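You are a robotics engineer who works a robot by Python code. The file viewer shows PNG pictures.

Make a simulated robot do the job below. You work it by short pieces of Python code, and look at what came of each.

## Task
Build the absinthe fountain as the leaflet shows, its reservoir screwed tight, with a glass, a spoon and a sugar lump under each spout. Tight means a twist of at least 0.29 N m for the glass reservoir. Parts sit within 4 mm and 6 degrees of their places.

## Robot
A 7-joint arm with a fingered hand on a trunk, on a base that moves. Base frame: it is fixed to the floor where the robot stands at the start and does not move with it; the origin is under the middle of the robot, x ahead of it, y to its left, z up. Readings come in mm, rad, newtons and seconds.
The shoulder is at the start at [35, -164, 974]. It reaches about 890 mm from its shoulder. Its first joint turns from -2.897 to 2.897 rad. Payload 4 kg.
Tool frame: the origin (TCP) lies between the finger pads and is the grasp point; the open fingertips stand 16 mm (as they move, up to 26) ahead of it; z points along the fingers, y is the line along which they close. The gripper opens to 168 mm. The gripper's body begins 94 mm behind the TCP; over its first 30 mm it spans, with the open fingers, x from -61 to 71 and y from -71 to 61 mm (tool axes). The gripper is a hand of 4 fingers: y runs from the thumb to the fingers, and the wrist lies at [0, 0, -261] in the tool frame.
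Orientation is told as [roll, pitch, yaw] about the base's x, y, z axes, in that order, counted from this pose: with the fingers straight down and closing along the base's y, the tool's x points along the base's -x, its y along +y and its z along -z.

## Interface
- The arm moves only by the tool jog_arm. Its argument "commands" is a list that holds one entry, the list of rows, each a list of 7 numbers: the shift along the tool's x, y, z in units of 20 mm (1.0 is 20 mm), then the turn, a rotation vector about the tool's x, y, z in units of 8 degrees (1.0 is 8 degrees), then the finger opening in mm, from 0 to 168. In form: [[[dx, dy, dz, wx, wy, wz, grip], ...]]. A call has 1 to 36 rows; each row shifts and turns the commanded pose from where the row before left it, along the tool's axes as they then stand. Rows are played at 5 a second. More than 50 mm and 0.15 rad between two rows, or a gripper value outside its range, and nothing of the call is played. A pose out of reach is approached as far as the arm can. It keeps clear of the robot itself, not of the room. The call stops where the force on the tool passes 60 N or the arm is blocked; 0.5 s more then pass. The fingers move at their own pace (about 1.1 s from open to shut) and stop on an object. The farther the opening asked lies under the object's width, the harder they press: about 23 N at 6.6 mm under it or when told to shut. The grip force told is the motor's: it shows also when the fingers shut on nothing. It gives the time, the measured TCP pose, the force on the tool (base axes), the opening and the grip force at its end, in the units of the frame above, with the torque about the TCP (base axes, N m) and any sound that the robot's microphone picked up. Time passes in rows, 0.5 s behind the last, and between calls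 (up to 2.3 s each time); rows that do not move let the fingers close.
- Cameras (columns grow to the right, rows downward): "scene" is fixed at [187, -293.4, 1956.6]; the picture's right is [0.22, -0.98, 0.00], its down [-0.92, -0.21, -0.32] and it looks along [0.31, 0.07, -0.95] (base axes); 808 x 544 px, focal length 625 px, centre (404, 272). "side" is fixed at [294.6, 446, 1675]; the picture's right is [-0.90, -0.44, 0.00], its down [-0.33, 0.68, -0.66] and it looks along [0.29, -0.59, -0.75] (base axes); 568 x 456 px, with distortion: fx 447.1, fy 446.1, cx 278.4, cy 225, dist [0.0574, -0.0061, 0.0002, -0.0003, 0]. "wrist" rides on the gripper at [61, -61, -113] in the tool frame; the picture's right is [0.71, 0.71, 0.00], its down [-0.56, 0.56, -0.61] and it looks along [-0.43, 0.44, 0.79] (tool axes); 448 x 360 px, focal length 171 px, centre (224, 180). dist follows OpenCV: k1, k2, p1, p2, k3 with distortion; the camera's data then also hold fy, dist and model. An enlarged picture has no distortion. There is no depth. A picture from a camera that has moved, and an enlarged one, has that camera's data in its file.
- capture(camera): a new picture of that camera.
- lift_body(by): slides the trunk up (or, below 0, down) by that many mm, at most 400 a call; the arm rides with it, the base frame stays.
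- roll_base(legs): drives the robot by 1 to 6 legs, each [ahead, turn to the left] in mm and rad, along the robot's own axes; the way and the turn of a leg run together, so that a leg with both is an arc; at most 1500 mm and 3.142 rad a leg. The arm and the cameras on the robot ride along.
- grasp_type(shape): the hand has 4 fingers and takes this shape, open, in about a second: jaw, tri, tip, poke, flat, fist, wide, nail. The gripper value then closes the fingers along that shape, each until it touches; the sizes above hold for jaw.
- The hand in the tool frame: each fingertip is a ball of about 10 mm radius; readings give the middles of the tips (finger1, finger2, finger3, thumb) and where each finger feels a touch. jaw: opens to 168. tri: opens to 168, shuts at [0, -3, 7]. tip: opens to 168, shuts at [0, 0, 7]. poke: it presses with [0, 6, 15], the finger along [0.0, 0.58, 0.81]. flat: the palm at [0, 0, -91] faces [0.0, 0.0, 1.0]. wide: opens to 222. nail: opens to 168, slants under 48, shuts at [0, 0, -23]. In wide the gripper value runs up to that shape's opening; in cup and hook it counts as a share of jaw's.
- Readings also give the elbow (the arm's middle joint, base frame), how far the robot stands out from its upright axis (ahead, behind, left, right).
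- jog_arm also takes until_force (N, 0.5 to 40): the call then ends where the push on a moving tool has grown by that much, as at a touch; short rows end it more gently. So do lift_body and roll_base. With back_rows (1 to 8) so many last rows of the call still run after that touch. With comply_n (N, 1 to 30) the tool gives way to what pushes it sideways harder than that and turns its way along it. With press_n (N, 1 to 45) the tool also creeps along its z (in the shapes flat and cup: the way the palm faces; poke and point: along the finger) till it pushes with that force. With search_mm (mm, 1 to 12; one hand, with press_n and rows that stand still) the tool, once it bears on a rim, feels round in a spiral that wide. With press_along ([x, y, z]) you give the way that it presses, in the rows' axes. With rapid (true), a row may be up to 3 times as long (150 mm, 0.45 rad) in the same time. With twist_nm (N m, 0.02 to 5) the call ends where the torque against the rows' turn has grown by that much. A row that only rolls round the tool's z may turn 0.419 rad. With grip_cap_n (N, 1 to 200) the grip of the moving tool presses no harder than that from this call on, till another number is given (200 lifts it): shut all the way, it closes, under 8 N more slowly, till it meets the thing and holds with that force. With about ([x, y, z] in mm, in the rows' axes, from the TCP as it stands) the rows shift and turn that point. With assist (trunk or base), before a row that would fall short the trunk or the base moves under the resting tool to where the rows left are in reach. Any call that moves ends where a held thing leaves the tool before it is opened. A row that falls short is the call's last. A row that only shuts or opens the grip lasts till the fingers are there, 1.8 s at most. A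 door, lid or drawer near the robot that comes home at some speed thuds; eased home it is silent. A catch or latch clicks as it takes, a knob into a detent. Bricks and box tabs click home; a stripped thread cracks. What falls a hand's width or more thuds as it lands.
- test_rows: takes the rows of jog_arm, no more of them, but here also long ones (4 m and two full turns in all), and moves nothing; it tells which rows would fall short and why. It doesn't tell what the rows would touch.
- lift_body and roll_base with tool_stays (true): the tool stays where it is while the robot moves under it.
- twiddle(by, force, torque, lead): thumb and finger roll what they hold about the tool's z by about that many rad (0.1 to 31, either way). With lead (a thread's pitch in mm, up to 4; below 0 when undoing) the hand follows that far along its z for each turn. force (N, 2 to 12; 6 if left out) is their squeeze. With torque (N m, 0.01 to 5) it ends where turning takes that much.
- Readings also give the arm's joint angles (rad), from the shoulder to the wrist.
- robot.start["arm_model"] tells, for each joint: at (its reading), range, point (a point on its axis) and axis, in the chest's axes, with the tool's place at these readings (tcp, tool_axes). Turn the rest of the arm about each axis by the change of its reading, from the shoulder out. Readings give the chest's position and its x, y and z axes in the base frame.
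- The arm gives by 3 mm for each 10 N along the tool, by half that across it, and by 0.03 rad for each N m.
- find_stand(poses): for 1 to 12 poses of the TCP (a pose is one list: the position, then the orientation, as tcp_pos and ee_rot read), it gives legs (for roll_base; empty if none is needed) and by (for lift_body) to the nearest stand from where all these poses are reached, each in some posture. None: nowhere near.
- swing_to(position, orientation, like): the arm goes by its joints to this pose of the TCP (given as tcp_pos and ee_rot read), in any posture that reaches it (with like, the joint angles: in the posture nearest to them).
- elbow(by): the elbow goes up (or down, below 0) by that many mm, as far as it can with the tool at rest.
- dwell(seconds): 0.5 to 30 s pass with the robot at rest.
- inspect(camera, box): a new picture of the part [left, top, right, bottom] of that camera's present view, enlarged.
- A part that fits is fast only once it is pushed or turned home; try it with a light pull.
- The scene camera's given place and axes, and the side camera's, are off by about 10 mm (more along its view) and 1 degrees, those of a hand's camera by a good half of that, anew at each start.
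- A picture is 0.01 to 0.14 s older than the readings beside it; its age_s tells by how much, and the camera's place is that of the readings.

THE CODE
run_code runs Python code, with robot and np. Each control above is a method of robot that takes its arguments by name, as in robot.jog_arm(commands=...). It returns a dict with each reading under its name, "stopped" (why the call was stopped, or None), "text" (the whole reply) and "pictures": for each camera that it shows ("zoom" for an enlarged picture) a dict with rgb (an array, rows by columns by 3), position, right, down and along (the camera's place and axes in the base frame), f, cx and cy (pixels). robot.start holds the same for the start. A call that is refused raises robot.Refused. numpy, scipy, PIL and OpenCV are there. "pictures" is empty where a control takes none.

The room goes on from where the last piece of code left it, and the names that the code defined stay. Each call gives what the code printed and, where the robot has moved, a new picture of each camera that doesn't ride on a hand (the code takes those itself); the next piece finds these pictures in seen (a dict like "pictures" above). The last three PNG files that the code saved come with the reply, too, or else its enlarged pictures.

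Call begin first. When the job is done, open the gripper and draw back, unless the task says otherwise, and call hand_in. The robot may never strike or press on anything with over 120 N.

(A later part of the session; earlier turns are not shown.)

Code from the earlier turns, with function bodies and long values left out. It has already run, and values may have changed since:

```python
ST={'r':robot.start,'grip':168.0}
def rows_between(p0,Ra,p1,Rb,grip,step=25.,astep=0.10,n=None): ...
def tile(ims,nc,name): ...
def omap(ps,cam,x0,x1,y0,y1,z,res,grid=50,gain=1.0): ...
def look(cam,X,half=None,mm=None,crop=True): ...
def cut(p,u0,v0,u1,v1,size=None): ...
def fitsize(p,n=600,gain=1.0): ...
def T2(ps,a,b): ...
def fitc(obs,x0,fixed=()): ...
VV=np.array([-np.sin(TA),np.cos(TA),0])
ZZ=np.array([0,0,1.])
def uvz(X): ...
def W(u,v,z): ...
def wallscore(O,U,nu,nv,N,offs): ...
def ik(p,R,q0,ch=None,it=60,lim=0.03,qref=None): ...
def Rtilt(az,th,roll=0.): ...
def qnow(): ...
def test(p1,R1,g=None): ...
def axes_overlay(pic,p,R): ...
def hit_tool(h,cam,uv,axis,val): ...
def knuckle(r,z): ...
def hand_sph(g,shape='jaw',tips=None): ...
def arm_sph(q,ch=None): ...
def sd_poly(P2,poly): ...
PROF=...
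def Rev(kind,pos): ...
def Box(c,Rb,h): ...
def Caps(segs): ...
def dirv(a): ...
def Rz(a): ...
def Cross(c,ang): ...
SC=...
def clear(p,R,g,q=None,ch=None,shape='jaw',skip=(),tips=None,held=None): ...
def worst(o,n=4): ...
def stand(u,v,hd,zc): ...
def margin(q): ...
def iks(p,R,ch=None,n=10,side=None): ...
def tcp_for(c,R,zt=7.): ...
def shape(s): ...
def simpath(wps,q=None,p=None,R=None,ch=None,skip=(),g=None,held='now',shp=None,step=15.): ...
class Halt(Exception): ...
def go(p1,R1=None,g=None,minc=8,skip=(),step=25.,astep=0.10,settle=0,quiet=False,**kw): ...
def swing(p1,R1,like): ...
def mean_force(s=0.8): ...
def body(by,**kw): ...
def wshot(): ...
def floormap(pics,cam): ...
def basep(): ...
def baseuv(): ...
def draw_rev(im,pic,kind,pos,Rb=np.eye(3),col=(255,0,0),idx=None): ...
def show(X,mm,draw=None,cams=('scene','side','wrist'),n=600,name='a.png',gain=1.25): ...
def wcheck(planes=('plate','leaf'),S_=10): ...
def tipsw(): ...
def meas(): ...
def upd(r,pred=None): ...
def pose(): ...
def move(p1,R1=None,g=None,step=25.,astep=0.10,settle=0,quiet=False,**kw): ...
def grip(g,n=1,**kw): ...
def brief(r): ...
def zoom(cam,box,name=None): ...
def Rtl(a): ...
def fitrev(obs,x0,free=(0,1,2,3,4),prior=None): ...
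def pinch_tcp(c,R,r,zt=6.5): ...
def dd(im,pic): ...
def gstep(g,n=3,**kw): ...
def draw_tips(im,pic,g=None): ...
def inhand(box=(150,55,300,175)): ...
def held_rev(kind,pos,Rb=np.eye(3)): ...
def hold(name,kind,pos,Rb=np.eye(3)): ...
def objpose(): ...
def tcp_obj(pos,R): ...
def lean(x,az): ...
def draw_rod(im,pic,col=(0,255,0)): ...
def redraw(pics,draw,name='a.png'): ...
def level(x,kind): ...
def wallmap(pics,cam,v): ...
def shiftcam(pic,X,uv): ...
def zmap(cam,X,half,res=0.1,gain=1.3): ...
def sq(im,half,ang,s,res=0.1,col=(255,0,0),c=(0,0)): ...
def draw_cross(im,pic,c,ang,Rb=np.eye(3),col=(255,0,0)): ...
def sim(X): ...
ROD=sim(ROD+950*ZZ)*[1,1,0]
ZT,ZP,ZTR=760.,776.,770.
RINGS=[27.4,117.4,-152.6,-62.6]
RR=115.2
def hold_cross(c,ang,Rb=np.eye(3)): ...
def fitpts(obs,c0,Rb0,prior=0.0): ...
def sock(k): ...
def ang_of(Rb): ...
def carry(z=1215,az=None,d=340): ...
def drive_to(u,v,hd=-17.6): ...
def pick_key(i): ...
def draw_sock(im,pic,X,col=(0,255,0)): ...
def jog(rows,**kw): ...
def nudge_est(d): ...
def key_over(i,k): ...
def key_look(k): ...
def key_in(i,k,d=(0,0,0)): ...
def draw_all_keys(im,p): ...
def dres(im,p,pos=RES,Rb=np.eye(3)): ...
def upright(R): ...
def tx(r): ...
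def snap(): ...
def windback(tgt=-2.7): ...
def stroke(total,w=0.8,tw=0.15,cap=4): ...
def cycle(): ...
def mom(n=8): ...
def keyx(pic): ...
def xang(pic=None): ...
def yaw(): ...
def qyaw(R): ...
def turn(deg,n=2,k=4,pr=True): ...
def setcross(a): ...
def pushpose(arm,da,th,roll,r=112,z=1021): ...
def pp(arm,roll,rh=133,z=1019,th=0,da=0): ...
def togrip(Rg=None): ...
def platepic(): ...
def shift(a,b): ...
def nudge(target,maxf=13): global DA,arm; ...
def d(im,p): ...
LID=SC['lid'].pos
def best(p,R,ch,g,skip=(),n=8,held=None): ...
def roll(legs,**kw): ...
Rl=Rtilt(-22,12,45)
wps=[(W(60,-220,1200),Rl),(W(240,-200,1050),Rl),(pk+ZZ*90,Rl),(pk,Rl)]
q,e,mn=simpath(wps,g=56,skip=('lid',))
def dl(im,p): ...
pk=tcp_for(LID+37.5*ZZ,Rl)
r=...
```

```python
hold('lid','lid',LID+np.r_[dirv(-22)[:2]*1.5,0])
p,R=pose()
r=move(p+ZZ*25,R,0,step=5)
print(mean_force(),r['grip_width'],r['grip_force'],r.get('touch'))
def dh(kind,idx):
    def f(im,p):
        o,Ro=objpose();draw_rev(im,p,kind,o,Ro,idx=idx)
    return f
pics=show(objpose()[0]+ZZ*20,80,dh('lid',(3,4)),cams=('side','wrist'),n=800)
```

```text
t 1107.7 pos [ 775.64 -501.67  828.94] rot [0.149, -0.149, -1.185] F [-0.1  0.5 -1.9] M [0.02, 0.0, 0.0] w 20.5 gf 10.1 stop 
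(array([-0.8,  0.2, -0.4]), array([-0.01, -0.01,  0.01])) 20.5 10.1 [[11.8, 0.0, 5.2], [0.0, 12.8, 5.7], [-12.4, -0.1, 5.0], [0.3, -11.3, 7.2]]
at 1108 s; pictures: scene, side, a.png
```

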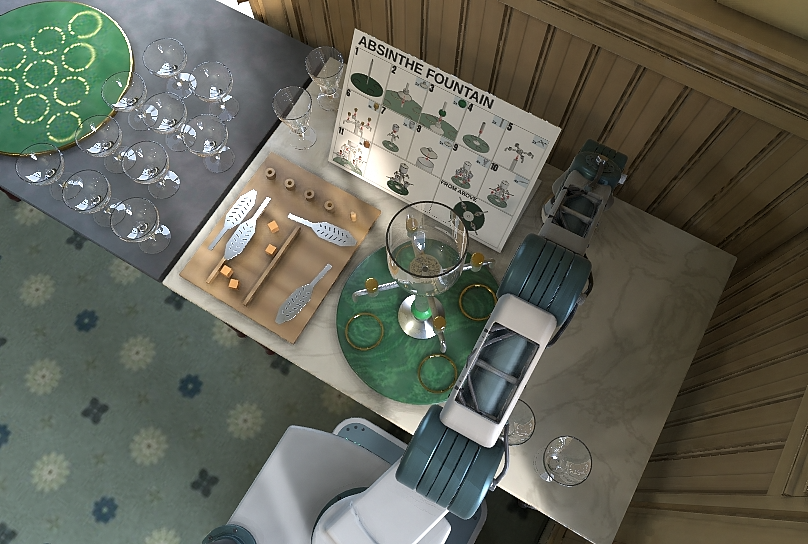

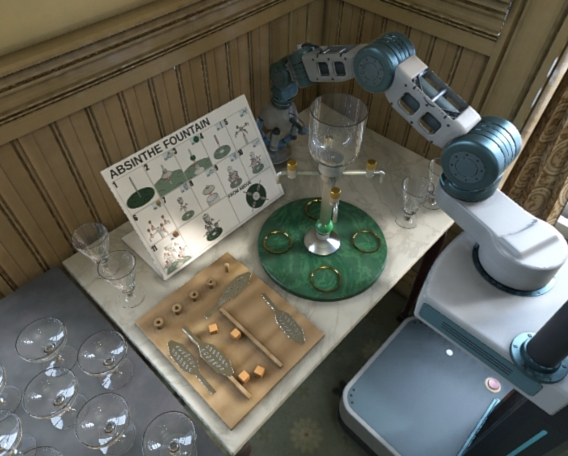

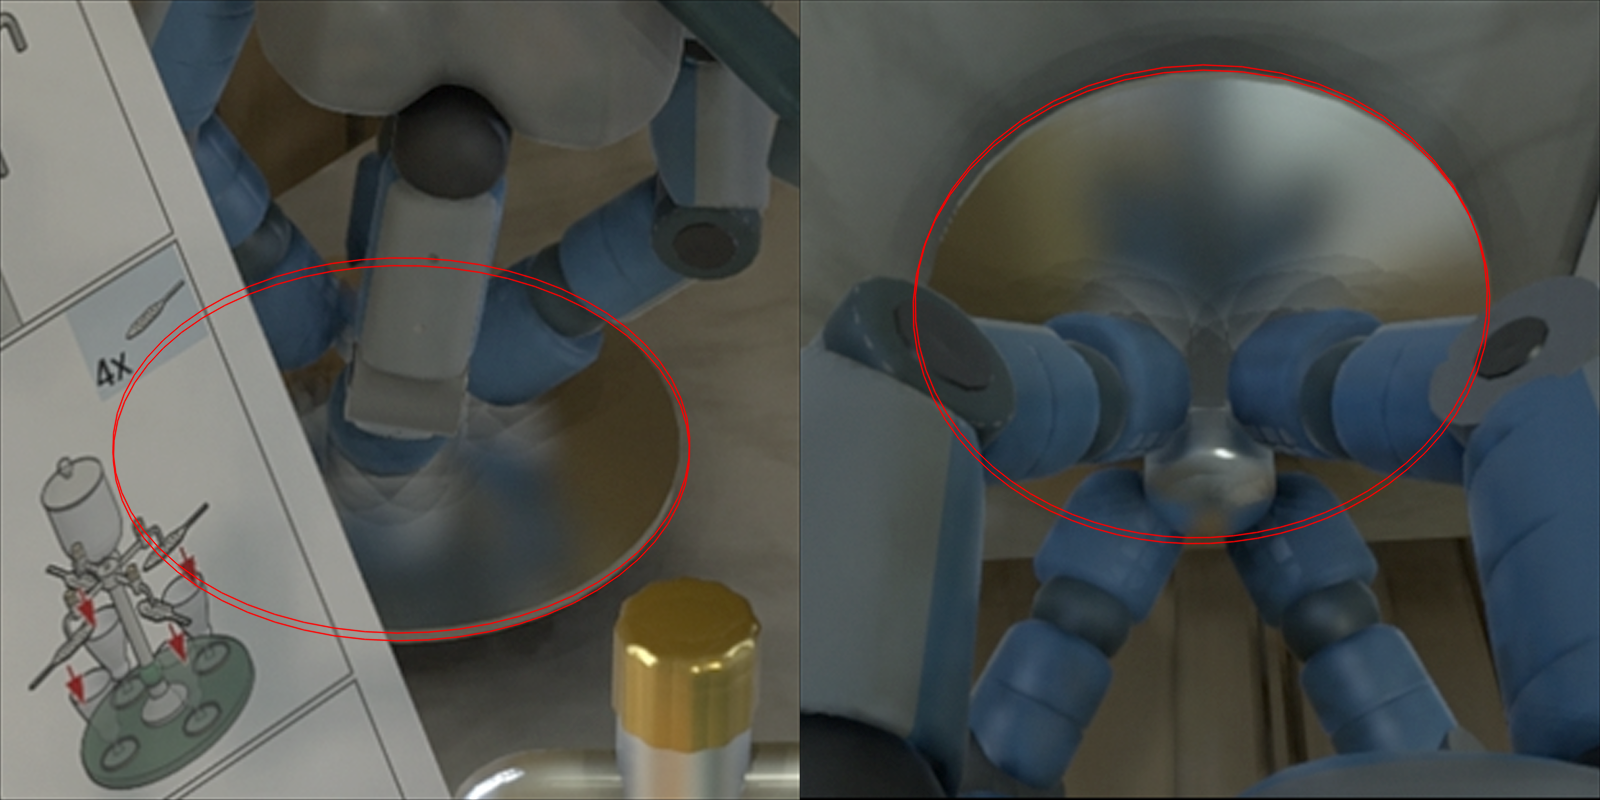

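```python
p,R=pose()
wps=[(p+ZZ*70-VV*25,Rl),(W(230,-210,1060),Rl),(W(70,-190,1245),Rl),(tcp_obj(ROD+ZZ*1202,Rl),Rl)]
q,e,mn=simpath(wps);print(q.round(2),e,worst(mn,4))
for w,Rw in wps: go(w,Rw,0,minc=12,step=20)
pics=show(objpose()[0]+ZZ*0,85,lambda im,p:(dh('lid',(3,4))(im,p),draw_rev(im,p,'res',ROD+ZZ*1034.6,idx=(5,),col=(0,255,0))),cams=('scene','side','wrist'),n=660)
```

```text
[-0.45  0.28 -0.38  1.57 -0.28  1.75 -0.28] 0.0008783613355991256 [(16.9, 'res', 'held'), (38.1, 'leaflet', 'knuckle0'), (39.0, 'table', 'held'), (41.2, 'leafbase', 'held')]
t 1109.8 pos [ 767.63 -525.35  899.18] rot [0.152, -0.148, -1.178] F [-0.3 -1.1 -1.2] M [0.01, -0.01, -0.03] w 20.6 gf 9.4 stop 
    q [0.31, -0.3, 0.92, 1.07, 0.02, 0.94, -0.74] clear [(29.6, 'res', 'elbow'), (38.1, 'leaflet', 'knuckle0'), (39.0, 'table', 'held')]
t 1112.4 pos [ 662.9  -521.55 1060.01] rot [0.152, -0.148, -1.178] F [ 0.3  0.6 -1.7] M [0.01, 0.02, -0.02] w 20.5 gf 10.0 stop 
    q [0.48, -0.46, 0.37, 1.4, 0.02, 1.15, -0.76] clear [(56.9, 'res', 'elbow'), (59.2, 'leaflet', 'knuckle0'), (66.3, 'g1', 'link1')]
t 1115.5 pos [ 517.14 -452.26 1245.79] rot [0.152, -0.15, -1.176] F [ 0.2  0.3 -0.9] M [0.01, 0.03, -0.01] w 20.3 gf 10.1 stop 
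    q [0.08, 0.08, -0.19, 1.42, 0.16, 1.7, -1.04] clear [(66.6, 'g1', 'link1'), (82.5, 'cross', 'link1'), (93.0, 'res', 'held')]
t 1118.3 pos [ 505.64 -249.25 1245.68] rot [0.145, -0.142, -1.179] F [ 0.3  1.  -1.1] M [0.01, -0.02, -0.04] w 20.7 gf 9.8 stop 
    q [-0.52, 0.38, -0.36, 1.57, -0.24, 1.74, -0.35] clear [(17.3, 'res', 'held'), (70.5, 'cross', 'link1'), (82.0, 'g1', 'link1')]
at 1118 s; pictures: scene, side, a.png
```

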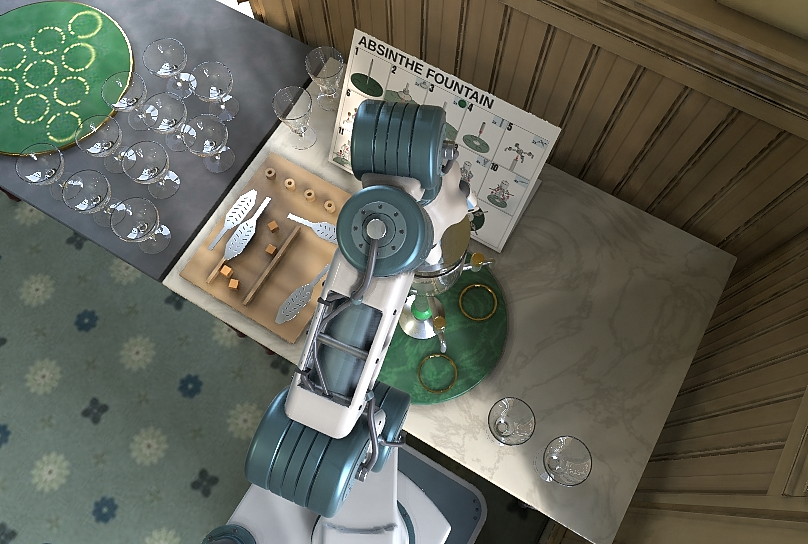

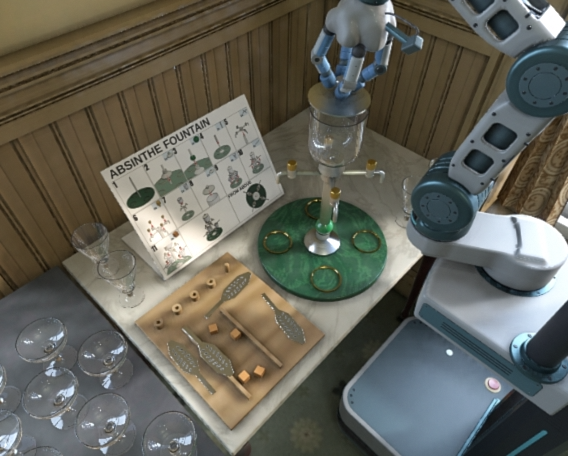

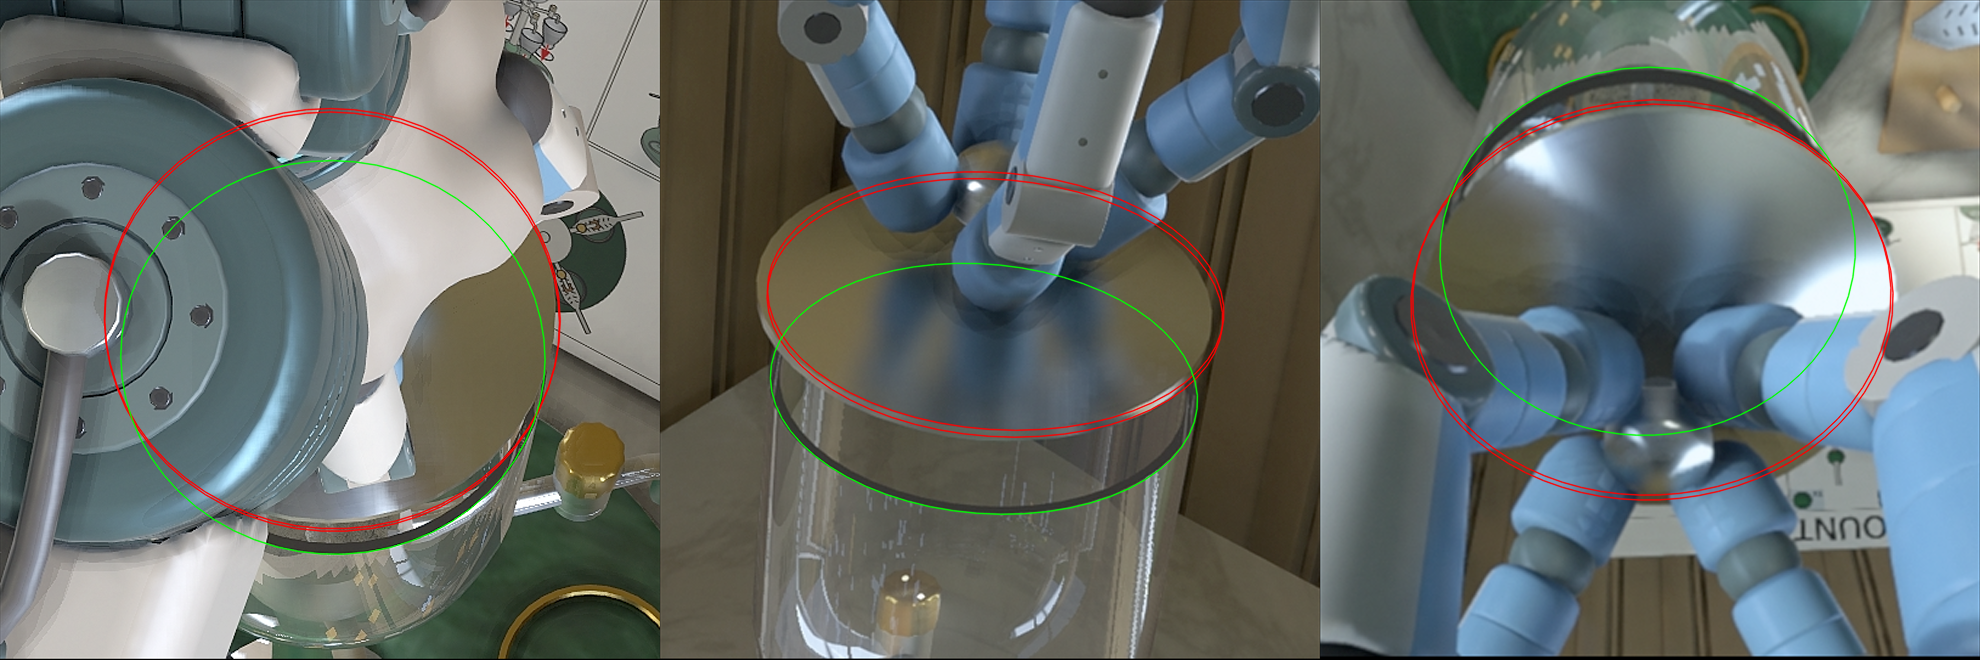

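```python
pics=show(objpose()[0]+ZZ*10,72,None,cams=('side','wrist'),n=900,gain=1.6)
```

```text
at 1118 s; pictures: a.png
```

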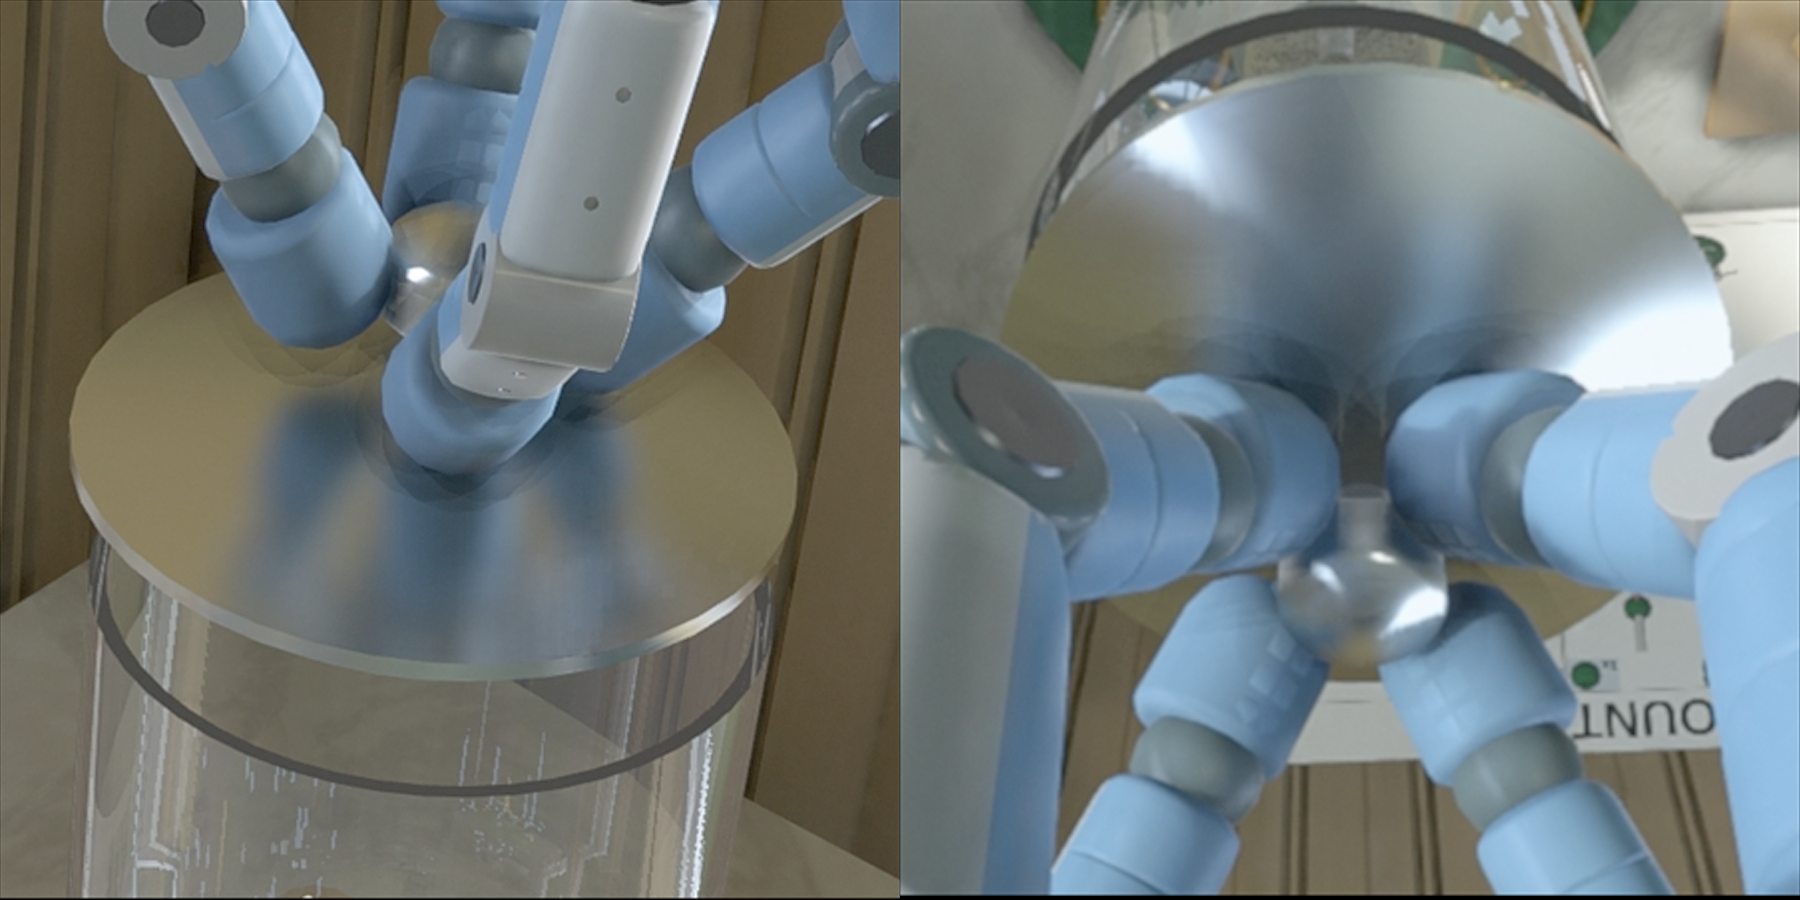

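```python
o,Ro=objpose()
obs=[(pics[0],58.5,10.5,[(220,273),(150,307),(100,350),(70,425),(90,495),(180,588),(330,648),(470,665),(600,654),(700,620),(770,555),(797,480),(775,405),(710,340)]),
     (pics[1],58.5,10.5,[(105,320),(135,245),(230,145),(340,92),(460,72),(580,85),(700,140),(790,230),(830,330),(215,603),(255,632),(650,637),(715,600)])]
for rr in (57.5,58.5,59.5):
    ob=[(a,rr,c,d_) for a,b,c,d_ in obs]
    x,e=fitrev(ob,np.r_[o,0,0]);print(rr,x[:3]-o,np.degrees(x[3:]),e,'vs rod',x[:3]-ROD)
obs2=[(pics[0],55.7,150,[(98,630),(150,705),(280,773),(450,797),(600,778),(710,727),(762,660)]),(pics[1],55.7,150,[(128,245),(165,150),(280,50),(450,3),(600,35),(700,115)])]
x2,e=fitrev(obs2,np.r_[ROD+1034.6*ZZ,0,0],free=(0,1,2));print(x2[:3]-ROD,e)
```

```text
57.5 [ 2.4   1.25 -0.3 ] [-0.13 -1.36] 0.93 vs rod [   1.96    2.09 1201.52]
58.5 [ 3.04  0.75 -1.07] [ 0.83 -0.7 ] 1.01 vs rod [   2.61    1.59 1200.75]
59.5 [ 3.7   0.26 -1.83] [ 1.72 -0.06] 2.33 vs rod [   3.26    1.1  1199.99]
[   0.44   -0.12 1033.96] 0.96
at 1118 s; pictures: none, as the robot has not moved
```

```python
x,e=fitrev([(a,58,c,d_) for a,b,c,d_ in obs],np.r_[o,0,0])
Rn=level(x,'lid')
RC=ROD+np.array([0.4,-0.1,0])
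r=move(tcp_obj(RC+ZZ*1190,Rn),Rn,0,step=5)
pics=show(objpose()[0]+ZZ*5,72,lambda im,p:dh('lid',(4,))(im,p),cams=('side','wrist'),n=700,gain=1.6,name='b.png')
r=move(tcp_obj(RC+ZZ*1174,Rn),Rn,0,step=1.5,until_force=2.5)
print(objpose()[0]-ROD,mean_force())
pics=show(objpose()[0]+ZZ*5,72,lambda im,p:dh('lid',(4,))(im,p),cams=('side','wrist'),n=700,gain=1.6)
```

```text
t 1119.4 pos [ 504.81 -250.88 1234.82] rot [0.128, -0.15, -1.182] F [ 0.2  0.4 -1. ] M [0.01, -0.01, -0.03] w 20.6 gf 9.9 stop 
t 1122.2 pos [ 504.83 -250.88 1222.3 ] rot [0.13, -0.148, -1.181] F [ 0.8 -0.7 -1.5] M [-0.01, -0.01, 0.0] w 21.1 gf 10.2 stop stopped in row 11: the force on the tool changed by as much 
[   0.89   -0.25 1177.71] (array([ 0.3, -0.4, -0.4]), array([0.01, 0.  , 0.  ]))
at 1123 s; pictures: scene, side, b.png, a.png
```

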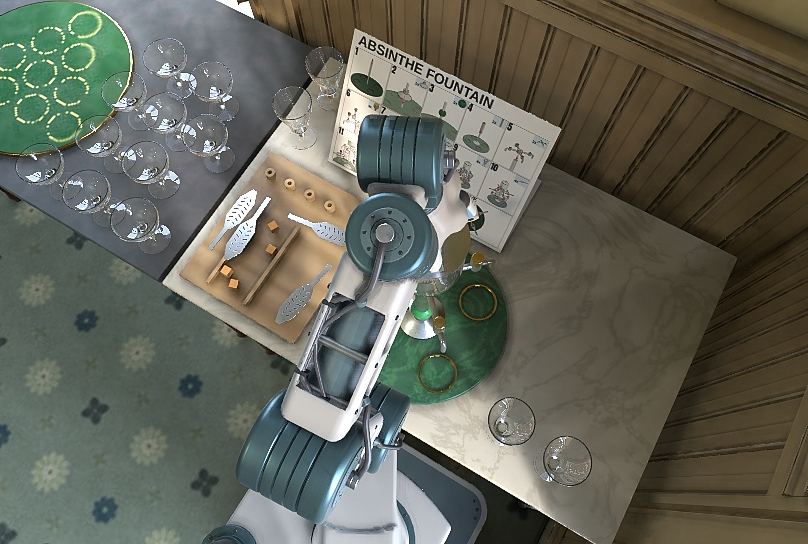

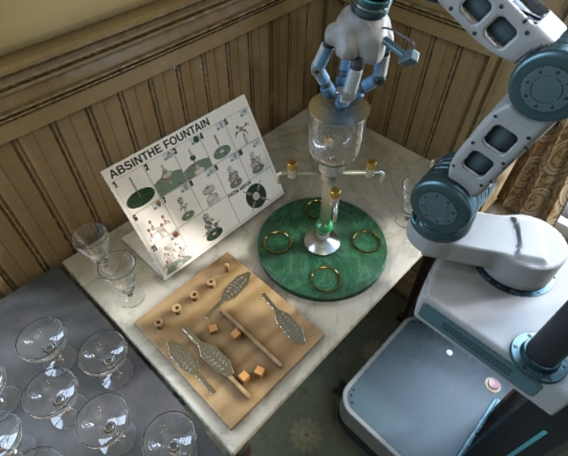

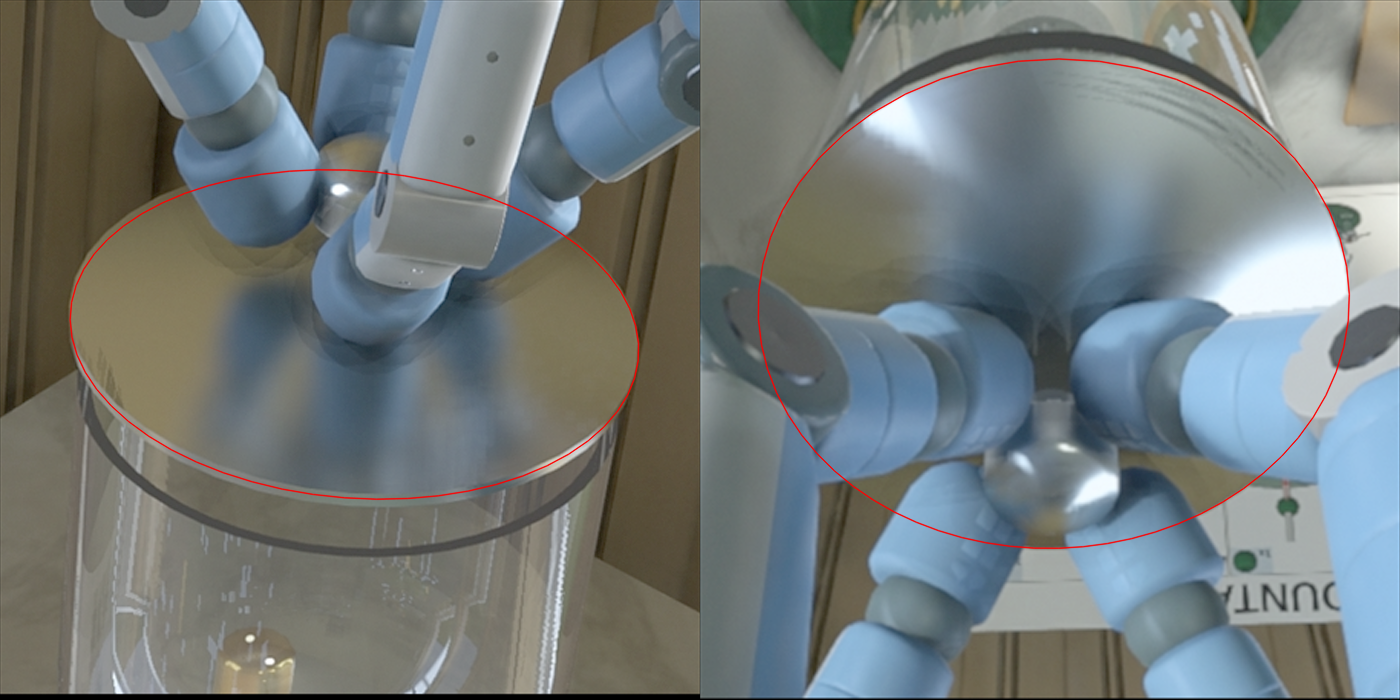

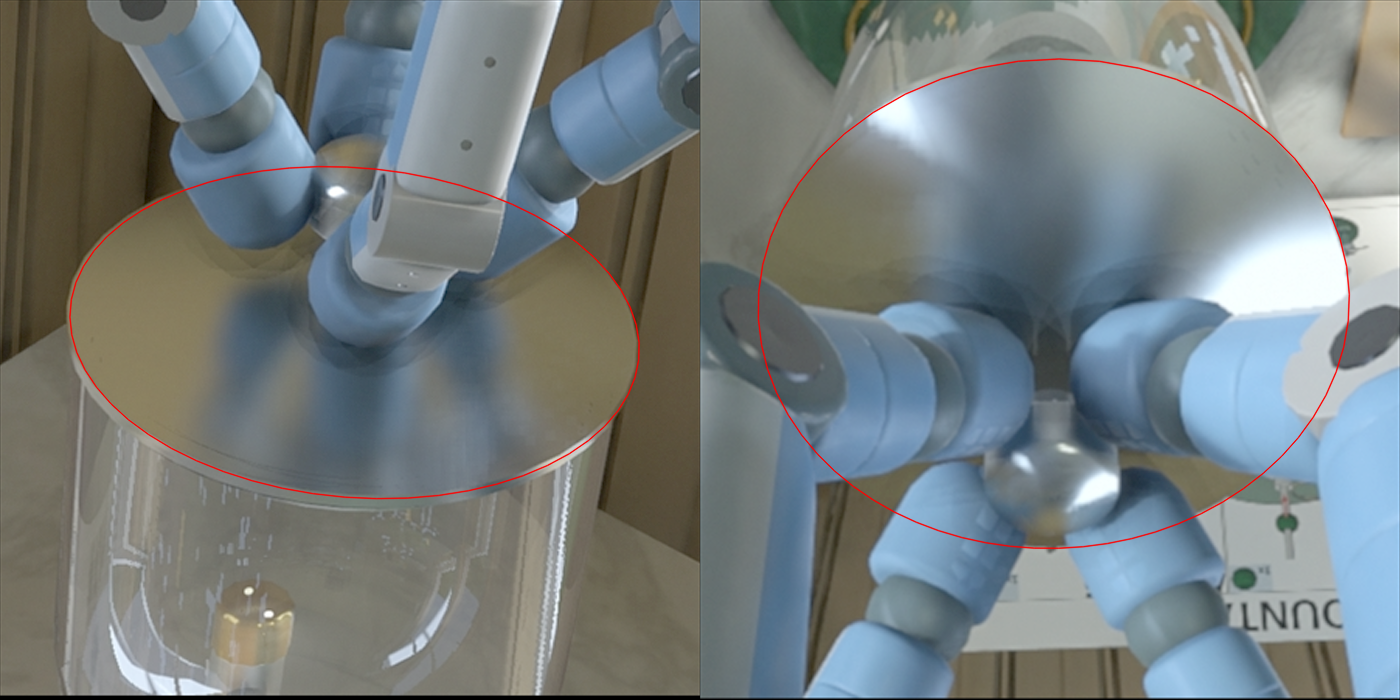

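```python
r=grip(46,3)
ST['held']=None;LIDP=RC+ZZ*1176.8;SC['lid']=Rev('lid',LIDP)
p,R=pose()
go(p+ZZ*32,R,46,minc=0,step=8,skip=('lid',))
go(W(-90,-200,1255),Rl,46,minc=6)
def d2(im,p): draw_rev(im,p,'lid',LIDP,idx=(4,))
pics=show(LIDP,85,d2,cams=('scene','side'),n=750,gain=1.5);print(xang())
```

```text
t 1126.4 pos [ 504.37 -250.83 1255.88] rot [0.13, -0.141, -1.18] F [-0.4 -0.5 -0.1] M [0.01, -0.01, -0.01] w 45.9 gf 0.0 stop 
    q [-0.51, 0.36, -0.34, 1.5, -0.22, 1.8, -0.36] clear [(27.5, 'res', 'tip0'), (94.4, 'cross', 'link1'), (107.4, 'key2', 'j2')]
t 1128.6 pos [ 359.74 -414.21 1255.75] rot [0.141, -0.148, -1.175] F [ 0.1 -0.3  0.2] M [-0.01, 0.0, -0.04] w 46.0 gf 0.1 stop 
    q [0.24, 0.07, -0.68, 1.71, 0.13, 1.91, -1.15] clear [(16.9, 'lid', 'tip0'), (49.1, 'res', 'tip0'), (69.9, 'g1', 'link1')]
26.720770630662948
at 1129 s; pictures: scene, side, a.png
```

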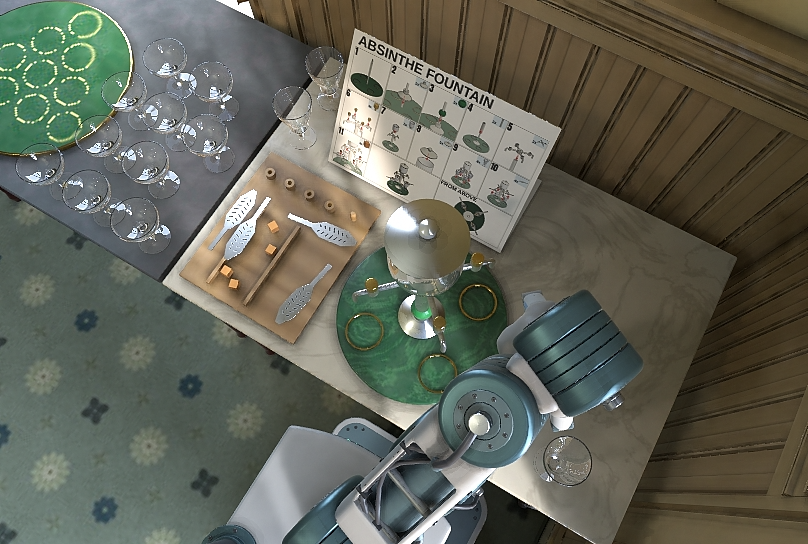

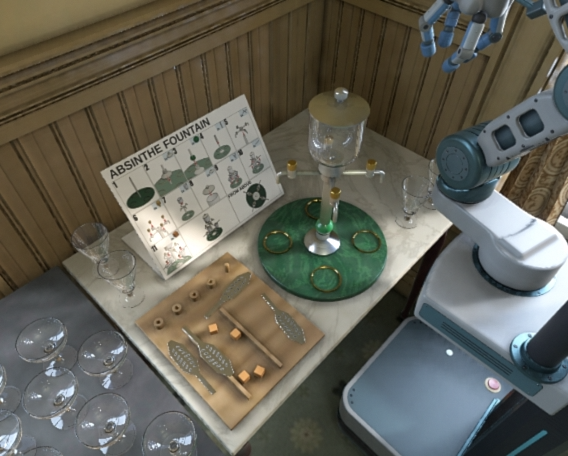

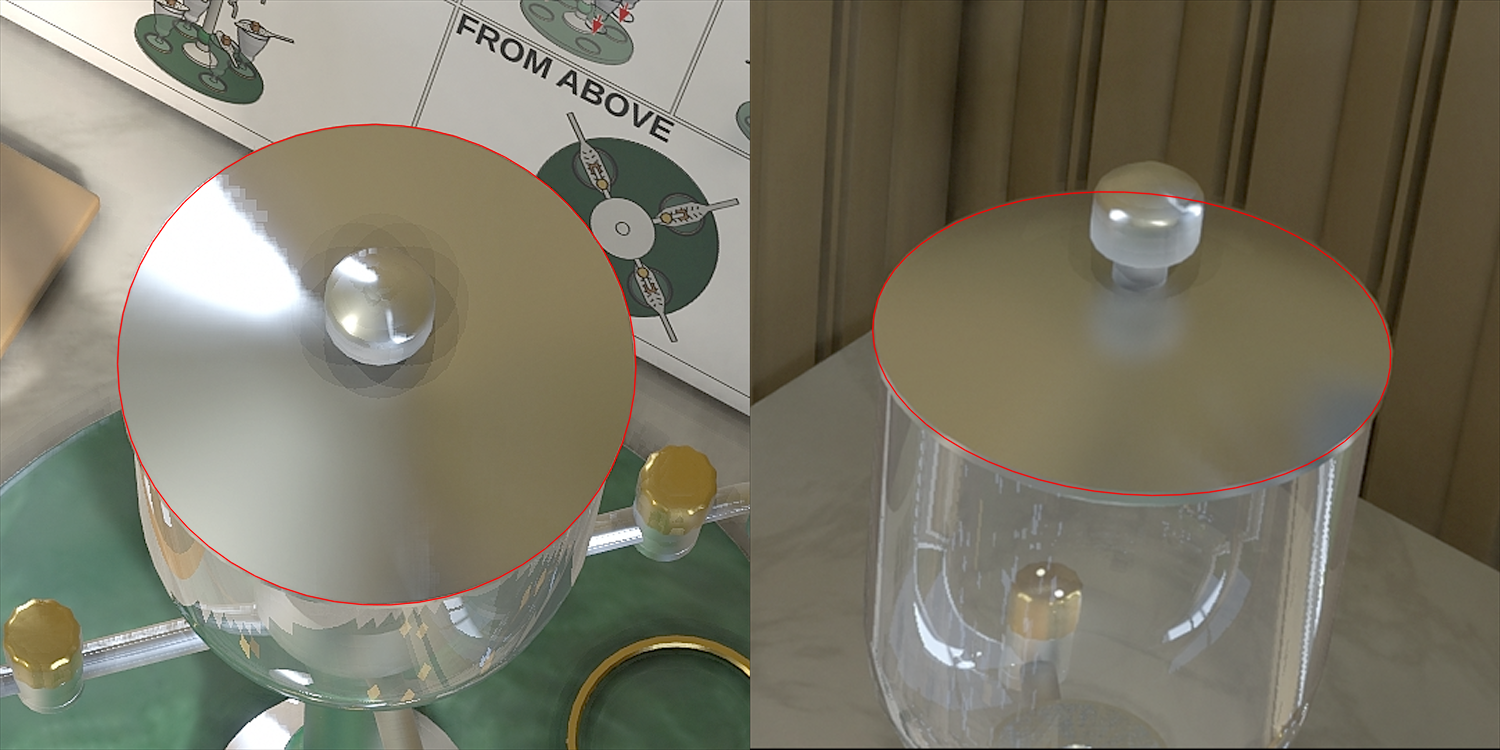

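```python
def rho(z): return float(np.interp(z,[a[1] for a in PROF['glass'][2:-1]],[a[0] for a in PROF['glass'][2:-1]]))
def upv(R):
    z=R[:,2];u=ZZ-z*(z@ZZ);return u/np.linalg.norm(u)
def pinchpose(G,az,th,h,rl=-135):
    R=Rtilt(az,th,rl);s=rho(h)+8.5
    return np.array(G)+h*ZZ+upv(R)*s-6.5*R[:,2],R,2*(s*1.414-9.5)
def sidepose(G,az,th,zc=75,rl=-135):
    R=Rtilt(az,th,rl);return np.array(G)+zc*ZZ-6.5*R[:,2],R
RG=[ROD+dirv(a)*RR+ZZ*ZP for a in RINGS]
sk=('g1','g2','g3','g4')
for off in (0,45,70,90):
    az=RINGS[3]+180-off
    print('off',off,'az',round(az))
    for th in (55,65,75):
        for h in (100,112):
            p_,R_,g_=pinchpose(RG[3],az,th,h)
            print('   pinch',th,h,round(g_),worst(clear(p_,R_,g_+22,skip=sk),2),worst(clear(p_,R_,g_-8,skip=sk),1))
    for th in (72,78,84):
        p_,R_=sidepose(RG[3],az,th)
        print('   side',th,worst(clear(p_,R_,134,skip=sk),3))
```

```text
off 0 az 117
   pinch 55 100 105 [(27.9, 'cross', 'palm'), (32.7, 'key3', 'cam')] [(27.9, 'cross', 'palm')]
   pinch 55 112 110 [(26.9, 'cross', 'palm'), (37.3, 'key3', 'cam')] [(26.9, 'cross', 'palm')]
   pinch 65 100 105 [(39.4, 'cross', 'knuckle3'), (59.4, 'key3', 'knuckle3')] [(37.2, 'cross', 'knuckle3')]
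   pinch 65 112 110 [(39.3, 'cross', 'knuckle3'), (51.4, 'key3', 'dist3')] [(35.5, 'cross', 'dist3')]
   pinch 75 100 105 [(41.6, 'cross', 'dist3'), (62.3, 'key3', 'tip3')] [(38.3, 'cross', 'dist3')]
   pinch 75 112 110 [(39.5, 'cross', 'dist3'), (52.2, 'key3', 'tip3')] [(33.2, 'cross', 'tip3')]
   side 72 [(12.7, 'plate', 'tip1'), (28.9, 'table', 'tip1'), (36.8, 'leaflet', 'knuckle1')]
   side 78 [(11.3, 'plate', 'tip1'), (27.5, 'table', 'tip1'), (34.5, 'leaflet', 'knuckle1')]
   side 84 [(9.7, 'plate', 'tip1'), (25.9, 'table', 'tip1'), (32.6, 'leaflet', 'knuckle1')]
off 45 az 72
   pinch 55 100 105 [(16.1, 'tube', 'tip3'), (22.0, 'cross', 'knuckle3')] [(22.1, 'cross', 'knuckle3')]
   pinch 55 112 110 [(13.3, 'tube', 'tip3'), (15.5, 'cross', 'knuckle3')] [(14.6, 'cross', 'knuckle3')]
   pinch 65 100 105 [(26.7, 'tube', 'tip3'), (31.4, 'cross', 'dist3')] [(31.2, 'cross', 'knuckle3')]
   pinch 65 112 110 [(22.6, 'cross', 'dist3'), (24.4, 'tube', 'tip3')] [(22.2, 'cross', 'dist3')]
   pinch 75 100 105 [(34.7, 'cross', 'tip3'), (39.9, 'tube', 'tip3')] [(38.0, 'cross', 'dist3')]
   pinch 75 112 110 [(23.7, 'cross', 'tip3'), (37.0, 'key3', 'tip3')] [(25.6, 'cross', 'tip3')]
   side 72 [(12.7, 'plate', 'tip2'), (28.9, 'table', 'tip1'), (46.0, 'tube', 'tip3')]
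   side 78 [(11.3, 'plate', 'tip1'), (27.5, 'table', 'tip1'), (42.2, 'foot', 'tip2')]
   side 84 [(9.7, 'plate', 'tip2'), (25.9, 'table', 'tip1'), (36.8, 'foot', 'tip2')]
off 70 az 47
   pinch 55 100 105 [(14.5, 'cross', 'knuckle3'), (21.9, 'key3', 'cam')] [(15.3, 'cross', 'prox3')]
   pinch 55 112 110 [(1.6, 'cross', 'knuckle3'), (16.9, 'key3', 'prox3')] [(3.5, 'cross', 'knuckle3')]
   pinch 65 100 105 [(20.9, 'cross', 'knuckle3'), (31.1, 'tube', 'tip3')] [(20.9, 'cross', 'knuckle3')]
   pinch 65 112 110 [(14.1, 'cross', 'knuckle3'), (22.7, 'key3', 'knuckle3')] [(13.0, 'cross', 'knuckle3')]
   pinch 75 100 105 [(29.3, 'cross', 'dist3'), (34.6, 'tube', 'tip3')] [(32.2, 'cross', 'dist3')]
   pinch 75 112 110 [(18.3, 'cross', 'dist3'), (31.6, 'key3', 'dist3')] [(19.8, 'cross', 'dist3')]
   side 72 [(12.7, 'plate', 'tip2'), (25.3, 'foot', 'tip2'), (28.9, 'table', 'tip1')]
   side 78 [(11.3, 'plate', 'tip2'), (21.3, 'foot', 'tip2'), (27.5, 'table', 'tip1')]
   side 84 [(9.7, 'plate', 'tip2'), (17.7, 'foot', 'tip2'), (25.9, 'table', 'tip1')]
off 90 az 27
   pinch 55 100 105 [(9.9, 'cross', 'prox3'), (15.6, 'key3', 'cam')] [(10.8, 'cross', 'prox3')]
   pinch 55 112 110 [(0.0, 'cross', 'prox3'), (12.6, 'key3', 'prox3')] [(0.3, 'cross', 'prox3')]
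   pinch 65 100 105 [(15.0, 'cross', 'knuckle3'), (28.8, 'key3', 'knuckle3')] [(15.9, 'cross', 'knuckle3')]
   pinch 65 112 110 [(2.2, 'cross', 'knuckle3'), (17.7, 'key3', 'knuckle3')] [(4.0, 'cross', 'knuckle3')]
   pinch 75 100 105 [(25.8, 'cross', 'dist3'), (36.3, 'ball', 'tip2')] [(27.2, 'cross', 'knuckle3')]
   pinch 75 112 110 [(14.5, 'cross', 'dist3'), (28.2, 'key3', 'dist3')] [(15.9, 'cross', 'dist3')]
   side 72 [(12.7, 'plate', 'tip2'), (13.4, 'foot', 'tip2'), (28.9, 'table', 'tip1')]
   side 78 [(11.3, 'plate', 'tip2'), (11.5, 'foot', 'tip2'), (27.5, 'table', 'tip1')]
   side 84 [(9.7, 'plate', 'tip2'), (10.4, 'foot', 'tip2'), (25.9, 'table', 'tip1')]
at 1129 s; pictures: none, as the robot has not moved
```

```python
import time,itertools
T0=-17.6
tasks={'g1':(SC['g1'].pos,[-45,-30],('g1',)),'g2':(SC['g2'].pos,[0,15,25],('g2','g1')),'R':(RG[3],[50,65],('g1','g2')),'N':(RG[2],[-20,10,40],('g1','g2'))}
t0=time.time()
for u,v,hd,zc in itertools.product((-680,-800),(-220,-120),(-17.6,),(750,900,1050)):
    ch=stand(u,v,hd,zc);line_=[]
    for k,(G,azs,sk_) in tasks.items():
        for az in azs:
            p_,R_=sidepose(G,az+T0,80)
            b=best(p_,R_,ch,110,skip=sk_+('plate',),n=5)
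            line_.append('%s%+d:%s'%(k,az,'--' if b is None else '%d/%.2f'%(b[0],b[1])))
    print(u,v,zc,' '.join(line_))
print(time.time()-t0)
```

```text
-680 -220 750 g1-45:17/0.45 g1-30:15/0.48 g2+0:17/0.28 g2+15:17/0.39 g2+25:-16/0.29 R+50:23/0.56 R+65:29/0.18 N-20:31/0.74 N+10:33/0.12 N+40:33/0.06
-680 -220 900 g1-45:17/0.14 g1-30:15/0.33 g2+0:17/0.12 g2+15:4/0.08 g2+25:-2/0.05 R+50:23/0.14 R+65:29/0.30 N-20:31/0.58 N+10:33/0.31 N+40:33/0.36
code20:16: RuntimeWarning: divide by zero encountered in scalar divide
  q=np.clip(q+dq*min(1,0.4/m),lo,hi)
-680 -220 1050 g1-45:17/0.14 g1-30:15/0.16 g2+0:17/0.06 g2+15:17/0.09 g2+25:-8/0.15 R+50:23/0.16 R+65:29/0.20 N-20:31/0.42 N+10:33/0.17 N+40:33/0.59
-680 -120 750 g1-45:17/0.46 g1-30:15/0.18 g2+0:17/0.37 g2+15:17/0.21 g2+25:-15/0.27 R+50:23/0.41 R+65:-- N-20:31/0.36 N+10:33/0.10 N+40:33/0.61
-680 -120 900 g1-45:17/0.05 g1-30:15/0.05 g2+0:17/0.07 g2+15:9/0.30 g2+25:-12/0.04 R+50:23/0.47 R+65:29/0.09 N-20:31/0.26 N+10:33/0.05 N+40:33/0.53
-680 -120 1050 g1-45:17/0.07 g1-30:15/0.41 g2+0:17/0.09 g2+15:17/0.11 g2+25:-4/0.09 R+50:23/0.43 R+65:29/0.05 N-20:31/0.25 N+10:33/0.21 N+40:33/0.45
-800 -220 750 g1-45:17/0.56 g1-30:15/0.75 g2+0:17/0.48 g2+15:17/0.60 g2+25:-9/0.73 R+50:23/0.42 R+65:-- N-20:31/0.85 N+10:33/0.74 N+40:33/0.49
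-800 -220 900 g1-45:17/0.50 g1-30:15/0.69 g2+0:17/0.36 g2+15:17/0.61 g2+25:-11/0.05 R+50:23/0.42 R+65:-- N-20:31/0.79 N+10:33/0.32 N+40:33/0.46
-800 -220 1050 g1-45:17/0.50 g1-30:15/0.61 g2+0:17/0.36 g2+15:15/0.71 g2+25:-17/0.06 R+50:23/0.42 R+65:-- N-20:31/0.71 N+10:33/0.34 N+40:33/0.77
-800 -120 750 g1-45:17/0.06 g1-30:15/0.50 g2+0:17/0.49 g2+15:17/0.68 g2+25:-12/0.41 R+50:-- R+65:-- N-20:31/0.53 N+10:33/0.40 N+40:33/0.60
-800 -120 900 g1-45:17/0.68 g1-30:15/0.61 g2+0:17/0.63 g2+15:17/0.71 g2+25:-- R+50:23/0.31 R+65:-- N-20:31/0.61 N+10:33/0.52 N+40:33/0.66
-800 -120 1050 g1-45:17/0.66 g1-30:15/0.70 g2+0:17/0.30 g2+15:17/0.10 g2+25:-25/0.42 R+50:-- R+65:-- N-20:31/0.88 N+10:33/0.43 N+40:33/0.32
12.857053995132446
at 1129 s; pictures: none, as the robot has not moved
```

```python
roll([(-315,0)])
body(-230)
p,R=pose();print(uvz(p),qnow().round(2))
G1=SC['g1'].pos
pg,Rg=sidepose(G1,-42+T0,80)
pre=pg-dirv(-42+T0)*110+ZZ*60
Rm=Rtilt(-30,45,45);pm=W(-270,-170,980)
Rm2=Rtilt(-30,45,135);Rm3=Rtilt(-40,55,-135)
wps=[(pm,Rm),(pm,Rm2),(pm,Rm3),(pre,Rg)]
q,e,mn=simpath(wps,g=60);print(q.round(2),e,worst(mn,4),uvz(pre))
```

```text
base [-761.4 -114.8  -18. ] stop None
t 1134.0 pos [  62.53 -316.49 1027.52] rot [0.149, -0.146, -1.176] F [ 0.3 -0.1 -0.3] M [0.0, 0.02, 0.01] w 46.0 gf 0.0 stop 
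[-403.92 -196.95 1027.52] [ 0.24  0.06 -0.68  1.72  0.15  1.9  -1.15]
[-1.6   1.51  0.35  2.09  0.89 -0.41  3.  ] 0.0007452027209672333 [(65.3, 'g1', 'tip3'), (81.6, 'plate', 'knuckle2'), (83.0, 'table', 'knuckle2'), (99.0, 'cross', 'knuckle3')] [-193.7  -155.71  896.28]
at 1134 s; pictures: scene, side
```

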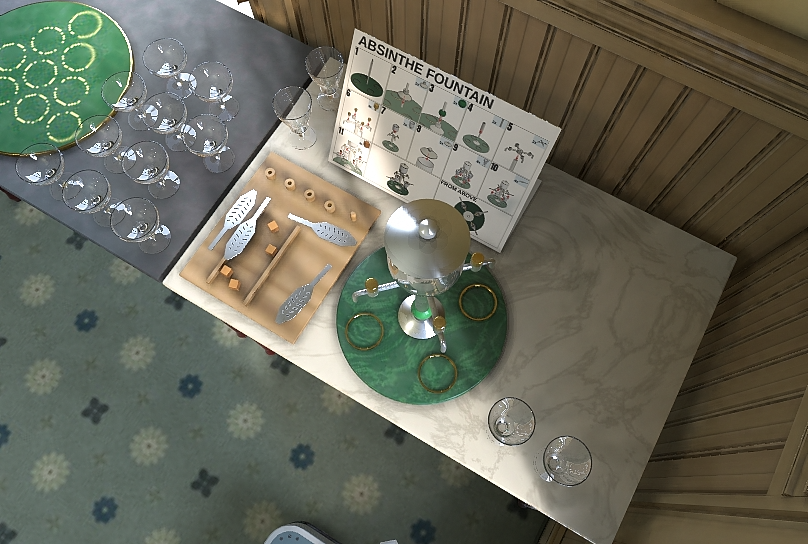

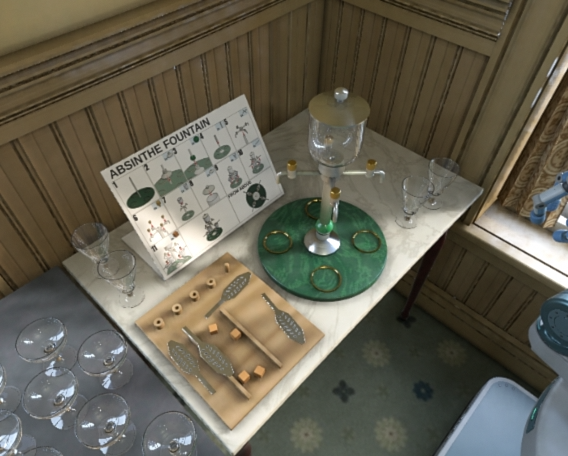

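```python
SC['sill']=Box(W(-800,-540,1100),Rz(T0),(590,50,1100))
def rows_path(wps,g,step=40,astep=0.14,p=None,R=None):
    if p is None: p,R=pose()
    rows=[]
    for p1,R1 in wps:
        rows+=rows_between(p,R,np.array(p1,float),R1,g,step,astep);p,R=np.array(p1,float),R1
    return rows
def tpath(wps,g=None):
    rows=rows_path(wps,ST['grip'] if g is None else g,120,0.5)
    return robot.test_rows(commands=[rows[:36]])['text'].split('\n')[0],len(rows)
print(tpath(wps+[(pg,Rg)]))
for az in (-30,-36,-42):
    p_,R_=sidepose(G1,az+T0,80)
    print(az,worst(clear(p_,R_,135,skip=('g1',)),3))
    for q in iks(p_,R_,None,12)[:6]: print('   ',q.round(2),round(margin(q),2),worst(clear(p_,R_,135,q,skip=('g1','g2','table','plate')),1))
```

```text
('every row is in reach', 14)
-30 [(6.0, 'g2', 'tip0'), (10.9, 'table', 'tip1'), (22.8, 'plate', 'tip2')]
    [-1.25  1.63  0.49  2.05  0.2  -0.78  2.52] 0.52 [(112.1, 'cross', 'knuckle3')]
    [-1.18  1.55  0.46  2.11  0.2  -0.81  2.53] 0.46 [(112.1, 'cross', 'knuckle3')]
    [-1.15  1.52  0.44  2.13  0.2  -0.82  2.53] 0.44 [(112.1, 'cross', 'knuckle3')]
    [-0.97  1.32  0.37  2.26  0.26 -0.87  2.58] 0.31 [(112.1, 'cross', 'knuckle3')]
    [ 0.82 -1.57  0.55  2.24  1.29 -0.22 -2.77] 0.17 [(112.1, 'cross', 'knuckle3')]
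    [ 0.43 -1.12  0.45  2.52  1.32 -0.32 -2.6 ] 0.05 [(112.1, 'cross', 'knuckle3')]
-36 [(9.3, 'g2', 'tip0'), (10.9, 'table', 'tip1'), (18.8, 'plate', 'knuckle2')]
    [-1.66  1.89  0.71  1.67  0.47 -0.56  2.69] 0.47 [(109.2, 'cross', 'knuckle3')]
    [-1.14  1.37  0.49  2.09  0.55 -0.74  2.82] 0.47 [(109.2, 'cross', 'knuckle3')]
    [-0.57  0.51  0.38  2.46  1.   -0.75 -2.97] 0.11 [(109.2, 'cross', 'knuckle3')]
    [-0.57  0.51  0.38  2.46  1.   -0.75 -2.97] 0.11 [(109.2, 'cross', 'knuckle3')]
    [ 0.81 -1.58  0.6   2.12  1.34 -0.09 -2.8 ] 0.13 [(109.2, 'cross', 'knuckle3')]
    [-0.39  0.19  0.39  2.53  1.16 -0.66 -2.78] 0.03 [(109.2, 'cross', 'knuckle3')]
-42 [(10.9, 'table', 'tip1'), (12.3, 'plate', 'knuckle2'), (13.3, 'g2', 'tip0')]
    [-1.66  1.8   0.76  1.58  0.66 -0.47  2.81] 0.56 [(107.2, 'cross', 'knuckle3')]
    [-1.41  1.55  0.65  1.81  0.69 -0.56  2.89] 0.75 [(107.2, 'cross', 'knuckle3')]
    [-1.31  1.44  0.61  1.9   0.72 -0.59  2.93] 0.67 [(107.2, 'cross', 'knuckle3')]
    [-1.28  1.42  0.6   1.92  0.73 -0.59  2.93] 0.65 [(107.2, 'cross', 'knuckle3')]
    [-1.23  1.36  0.58  1.96  0.74 -0.61  2.96] 0.61 [(107.2, 'cross', 'knuckle3')]
    [-1.22  1.35  0.57  1.97  0.75 -0.61  2.96] 0.6 [(107.2, 'cross', 'knuckle3')]
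at 1134 s; pictures: scene, side
```

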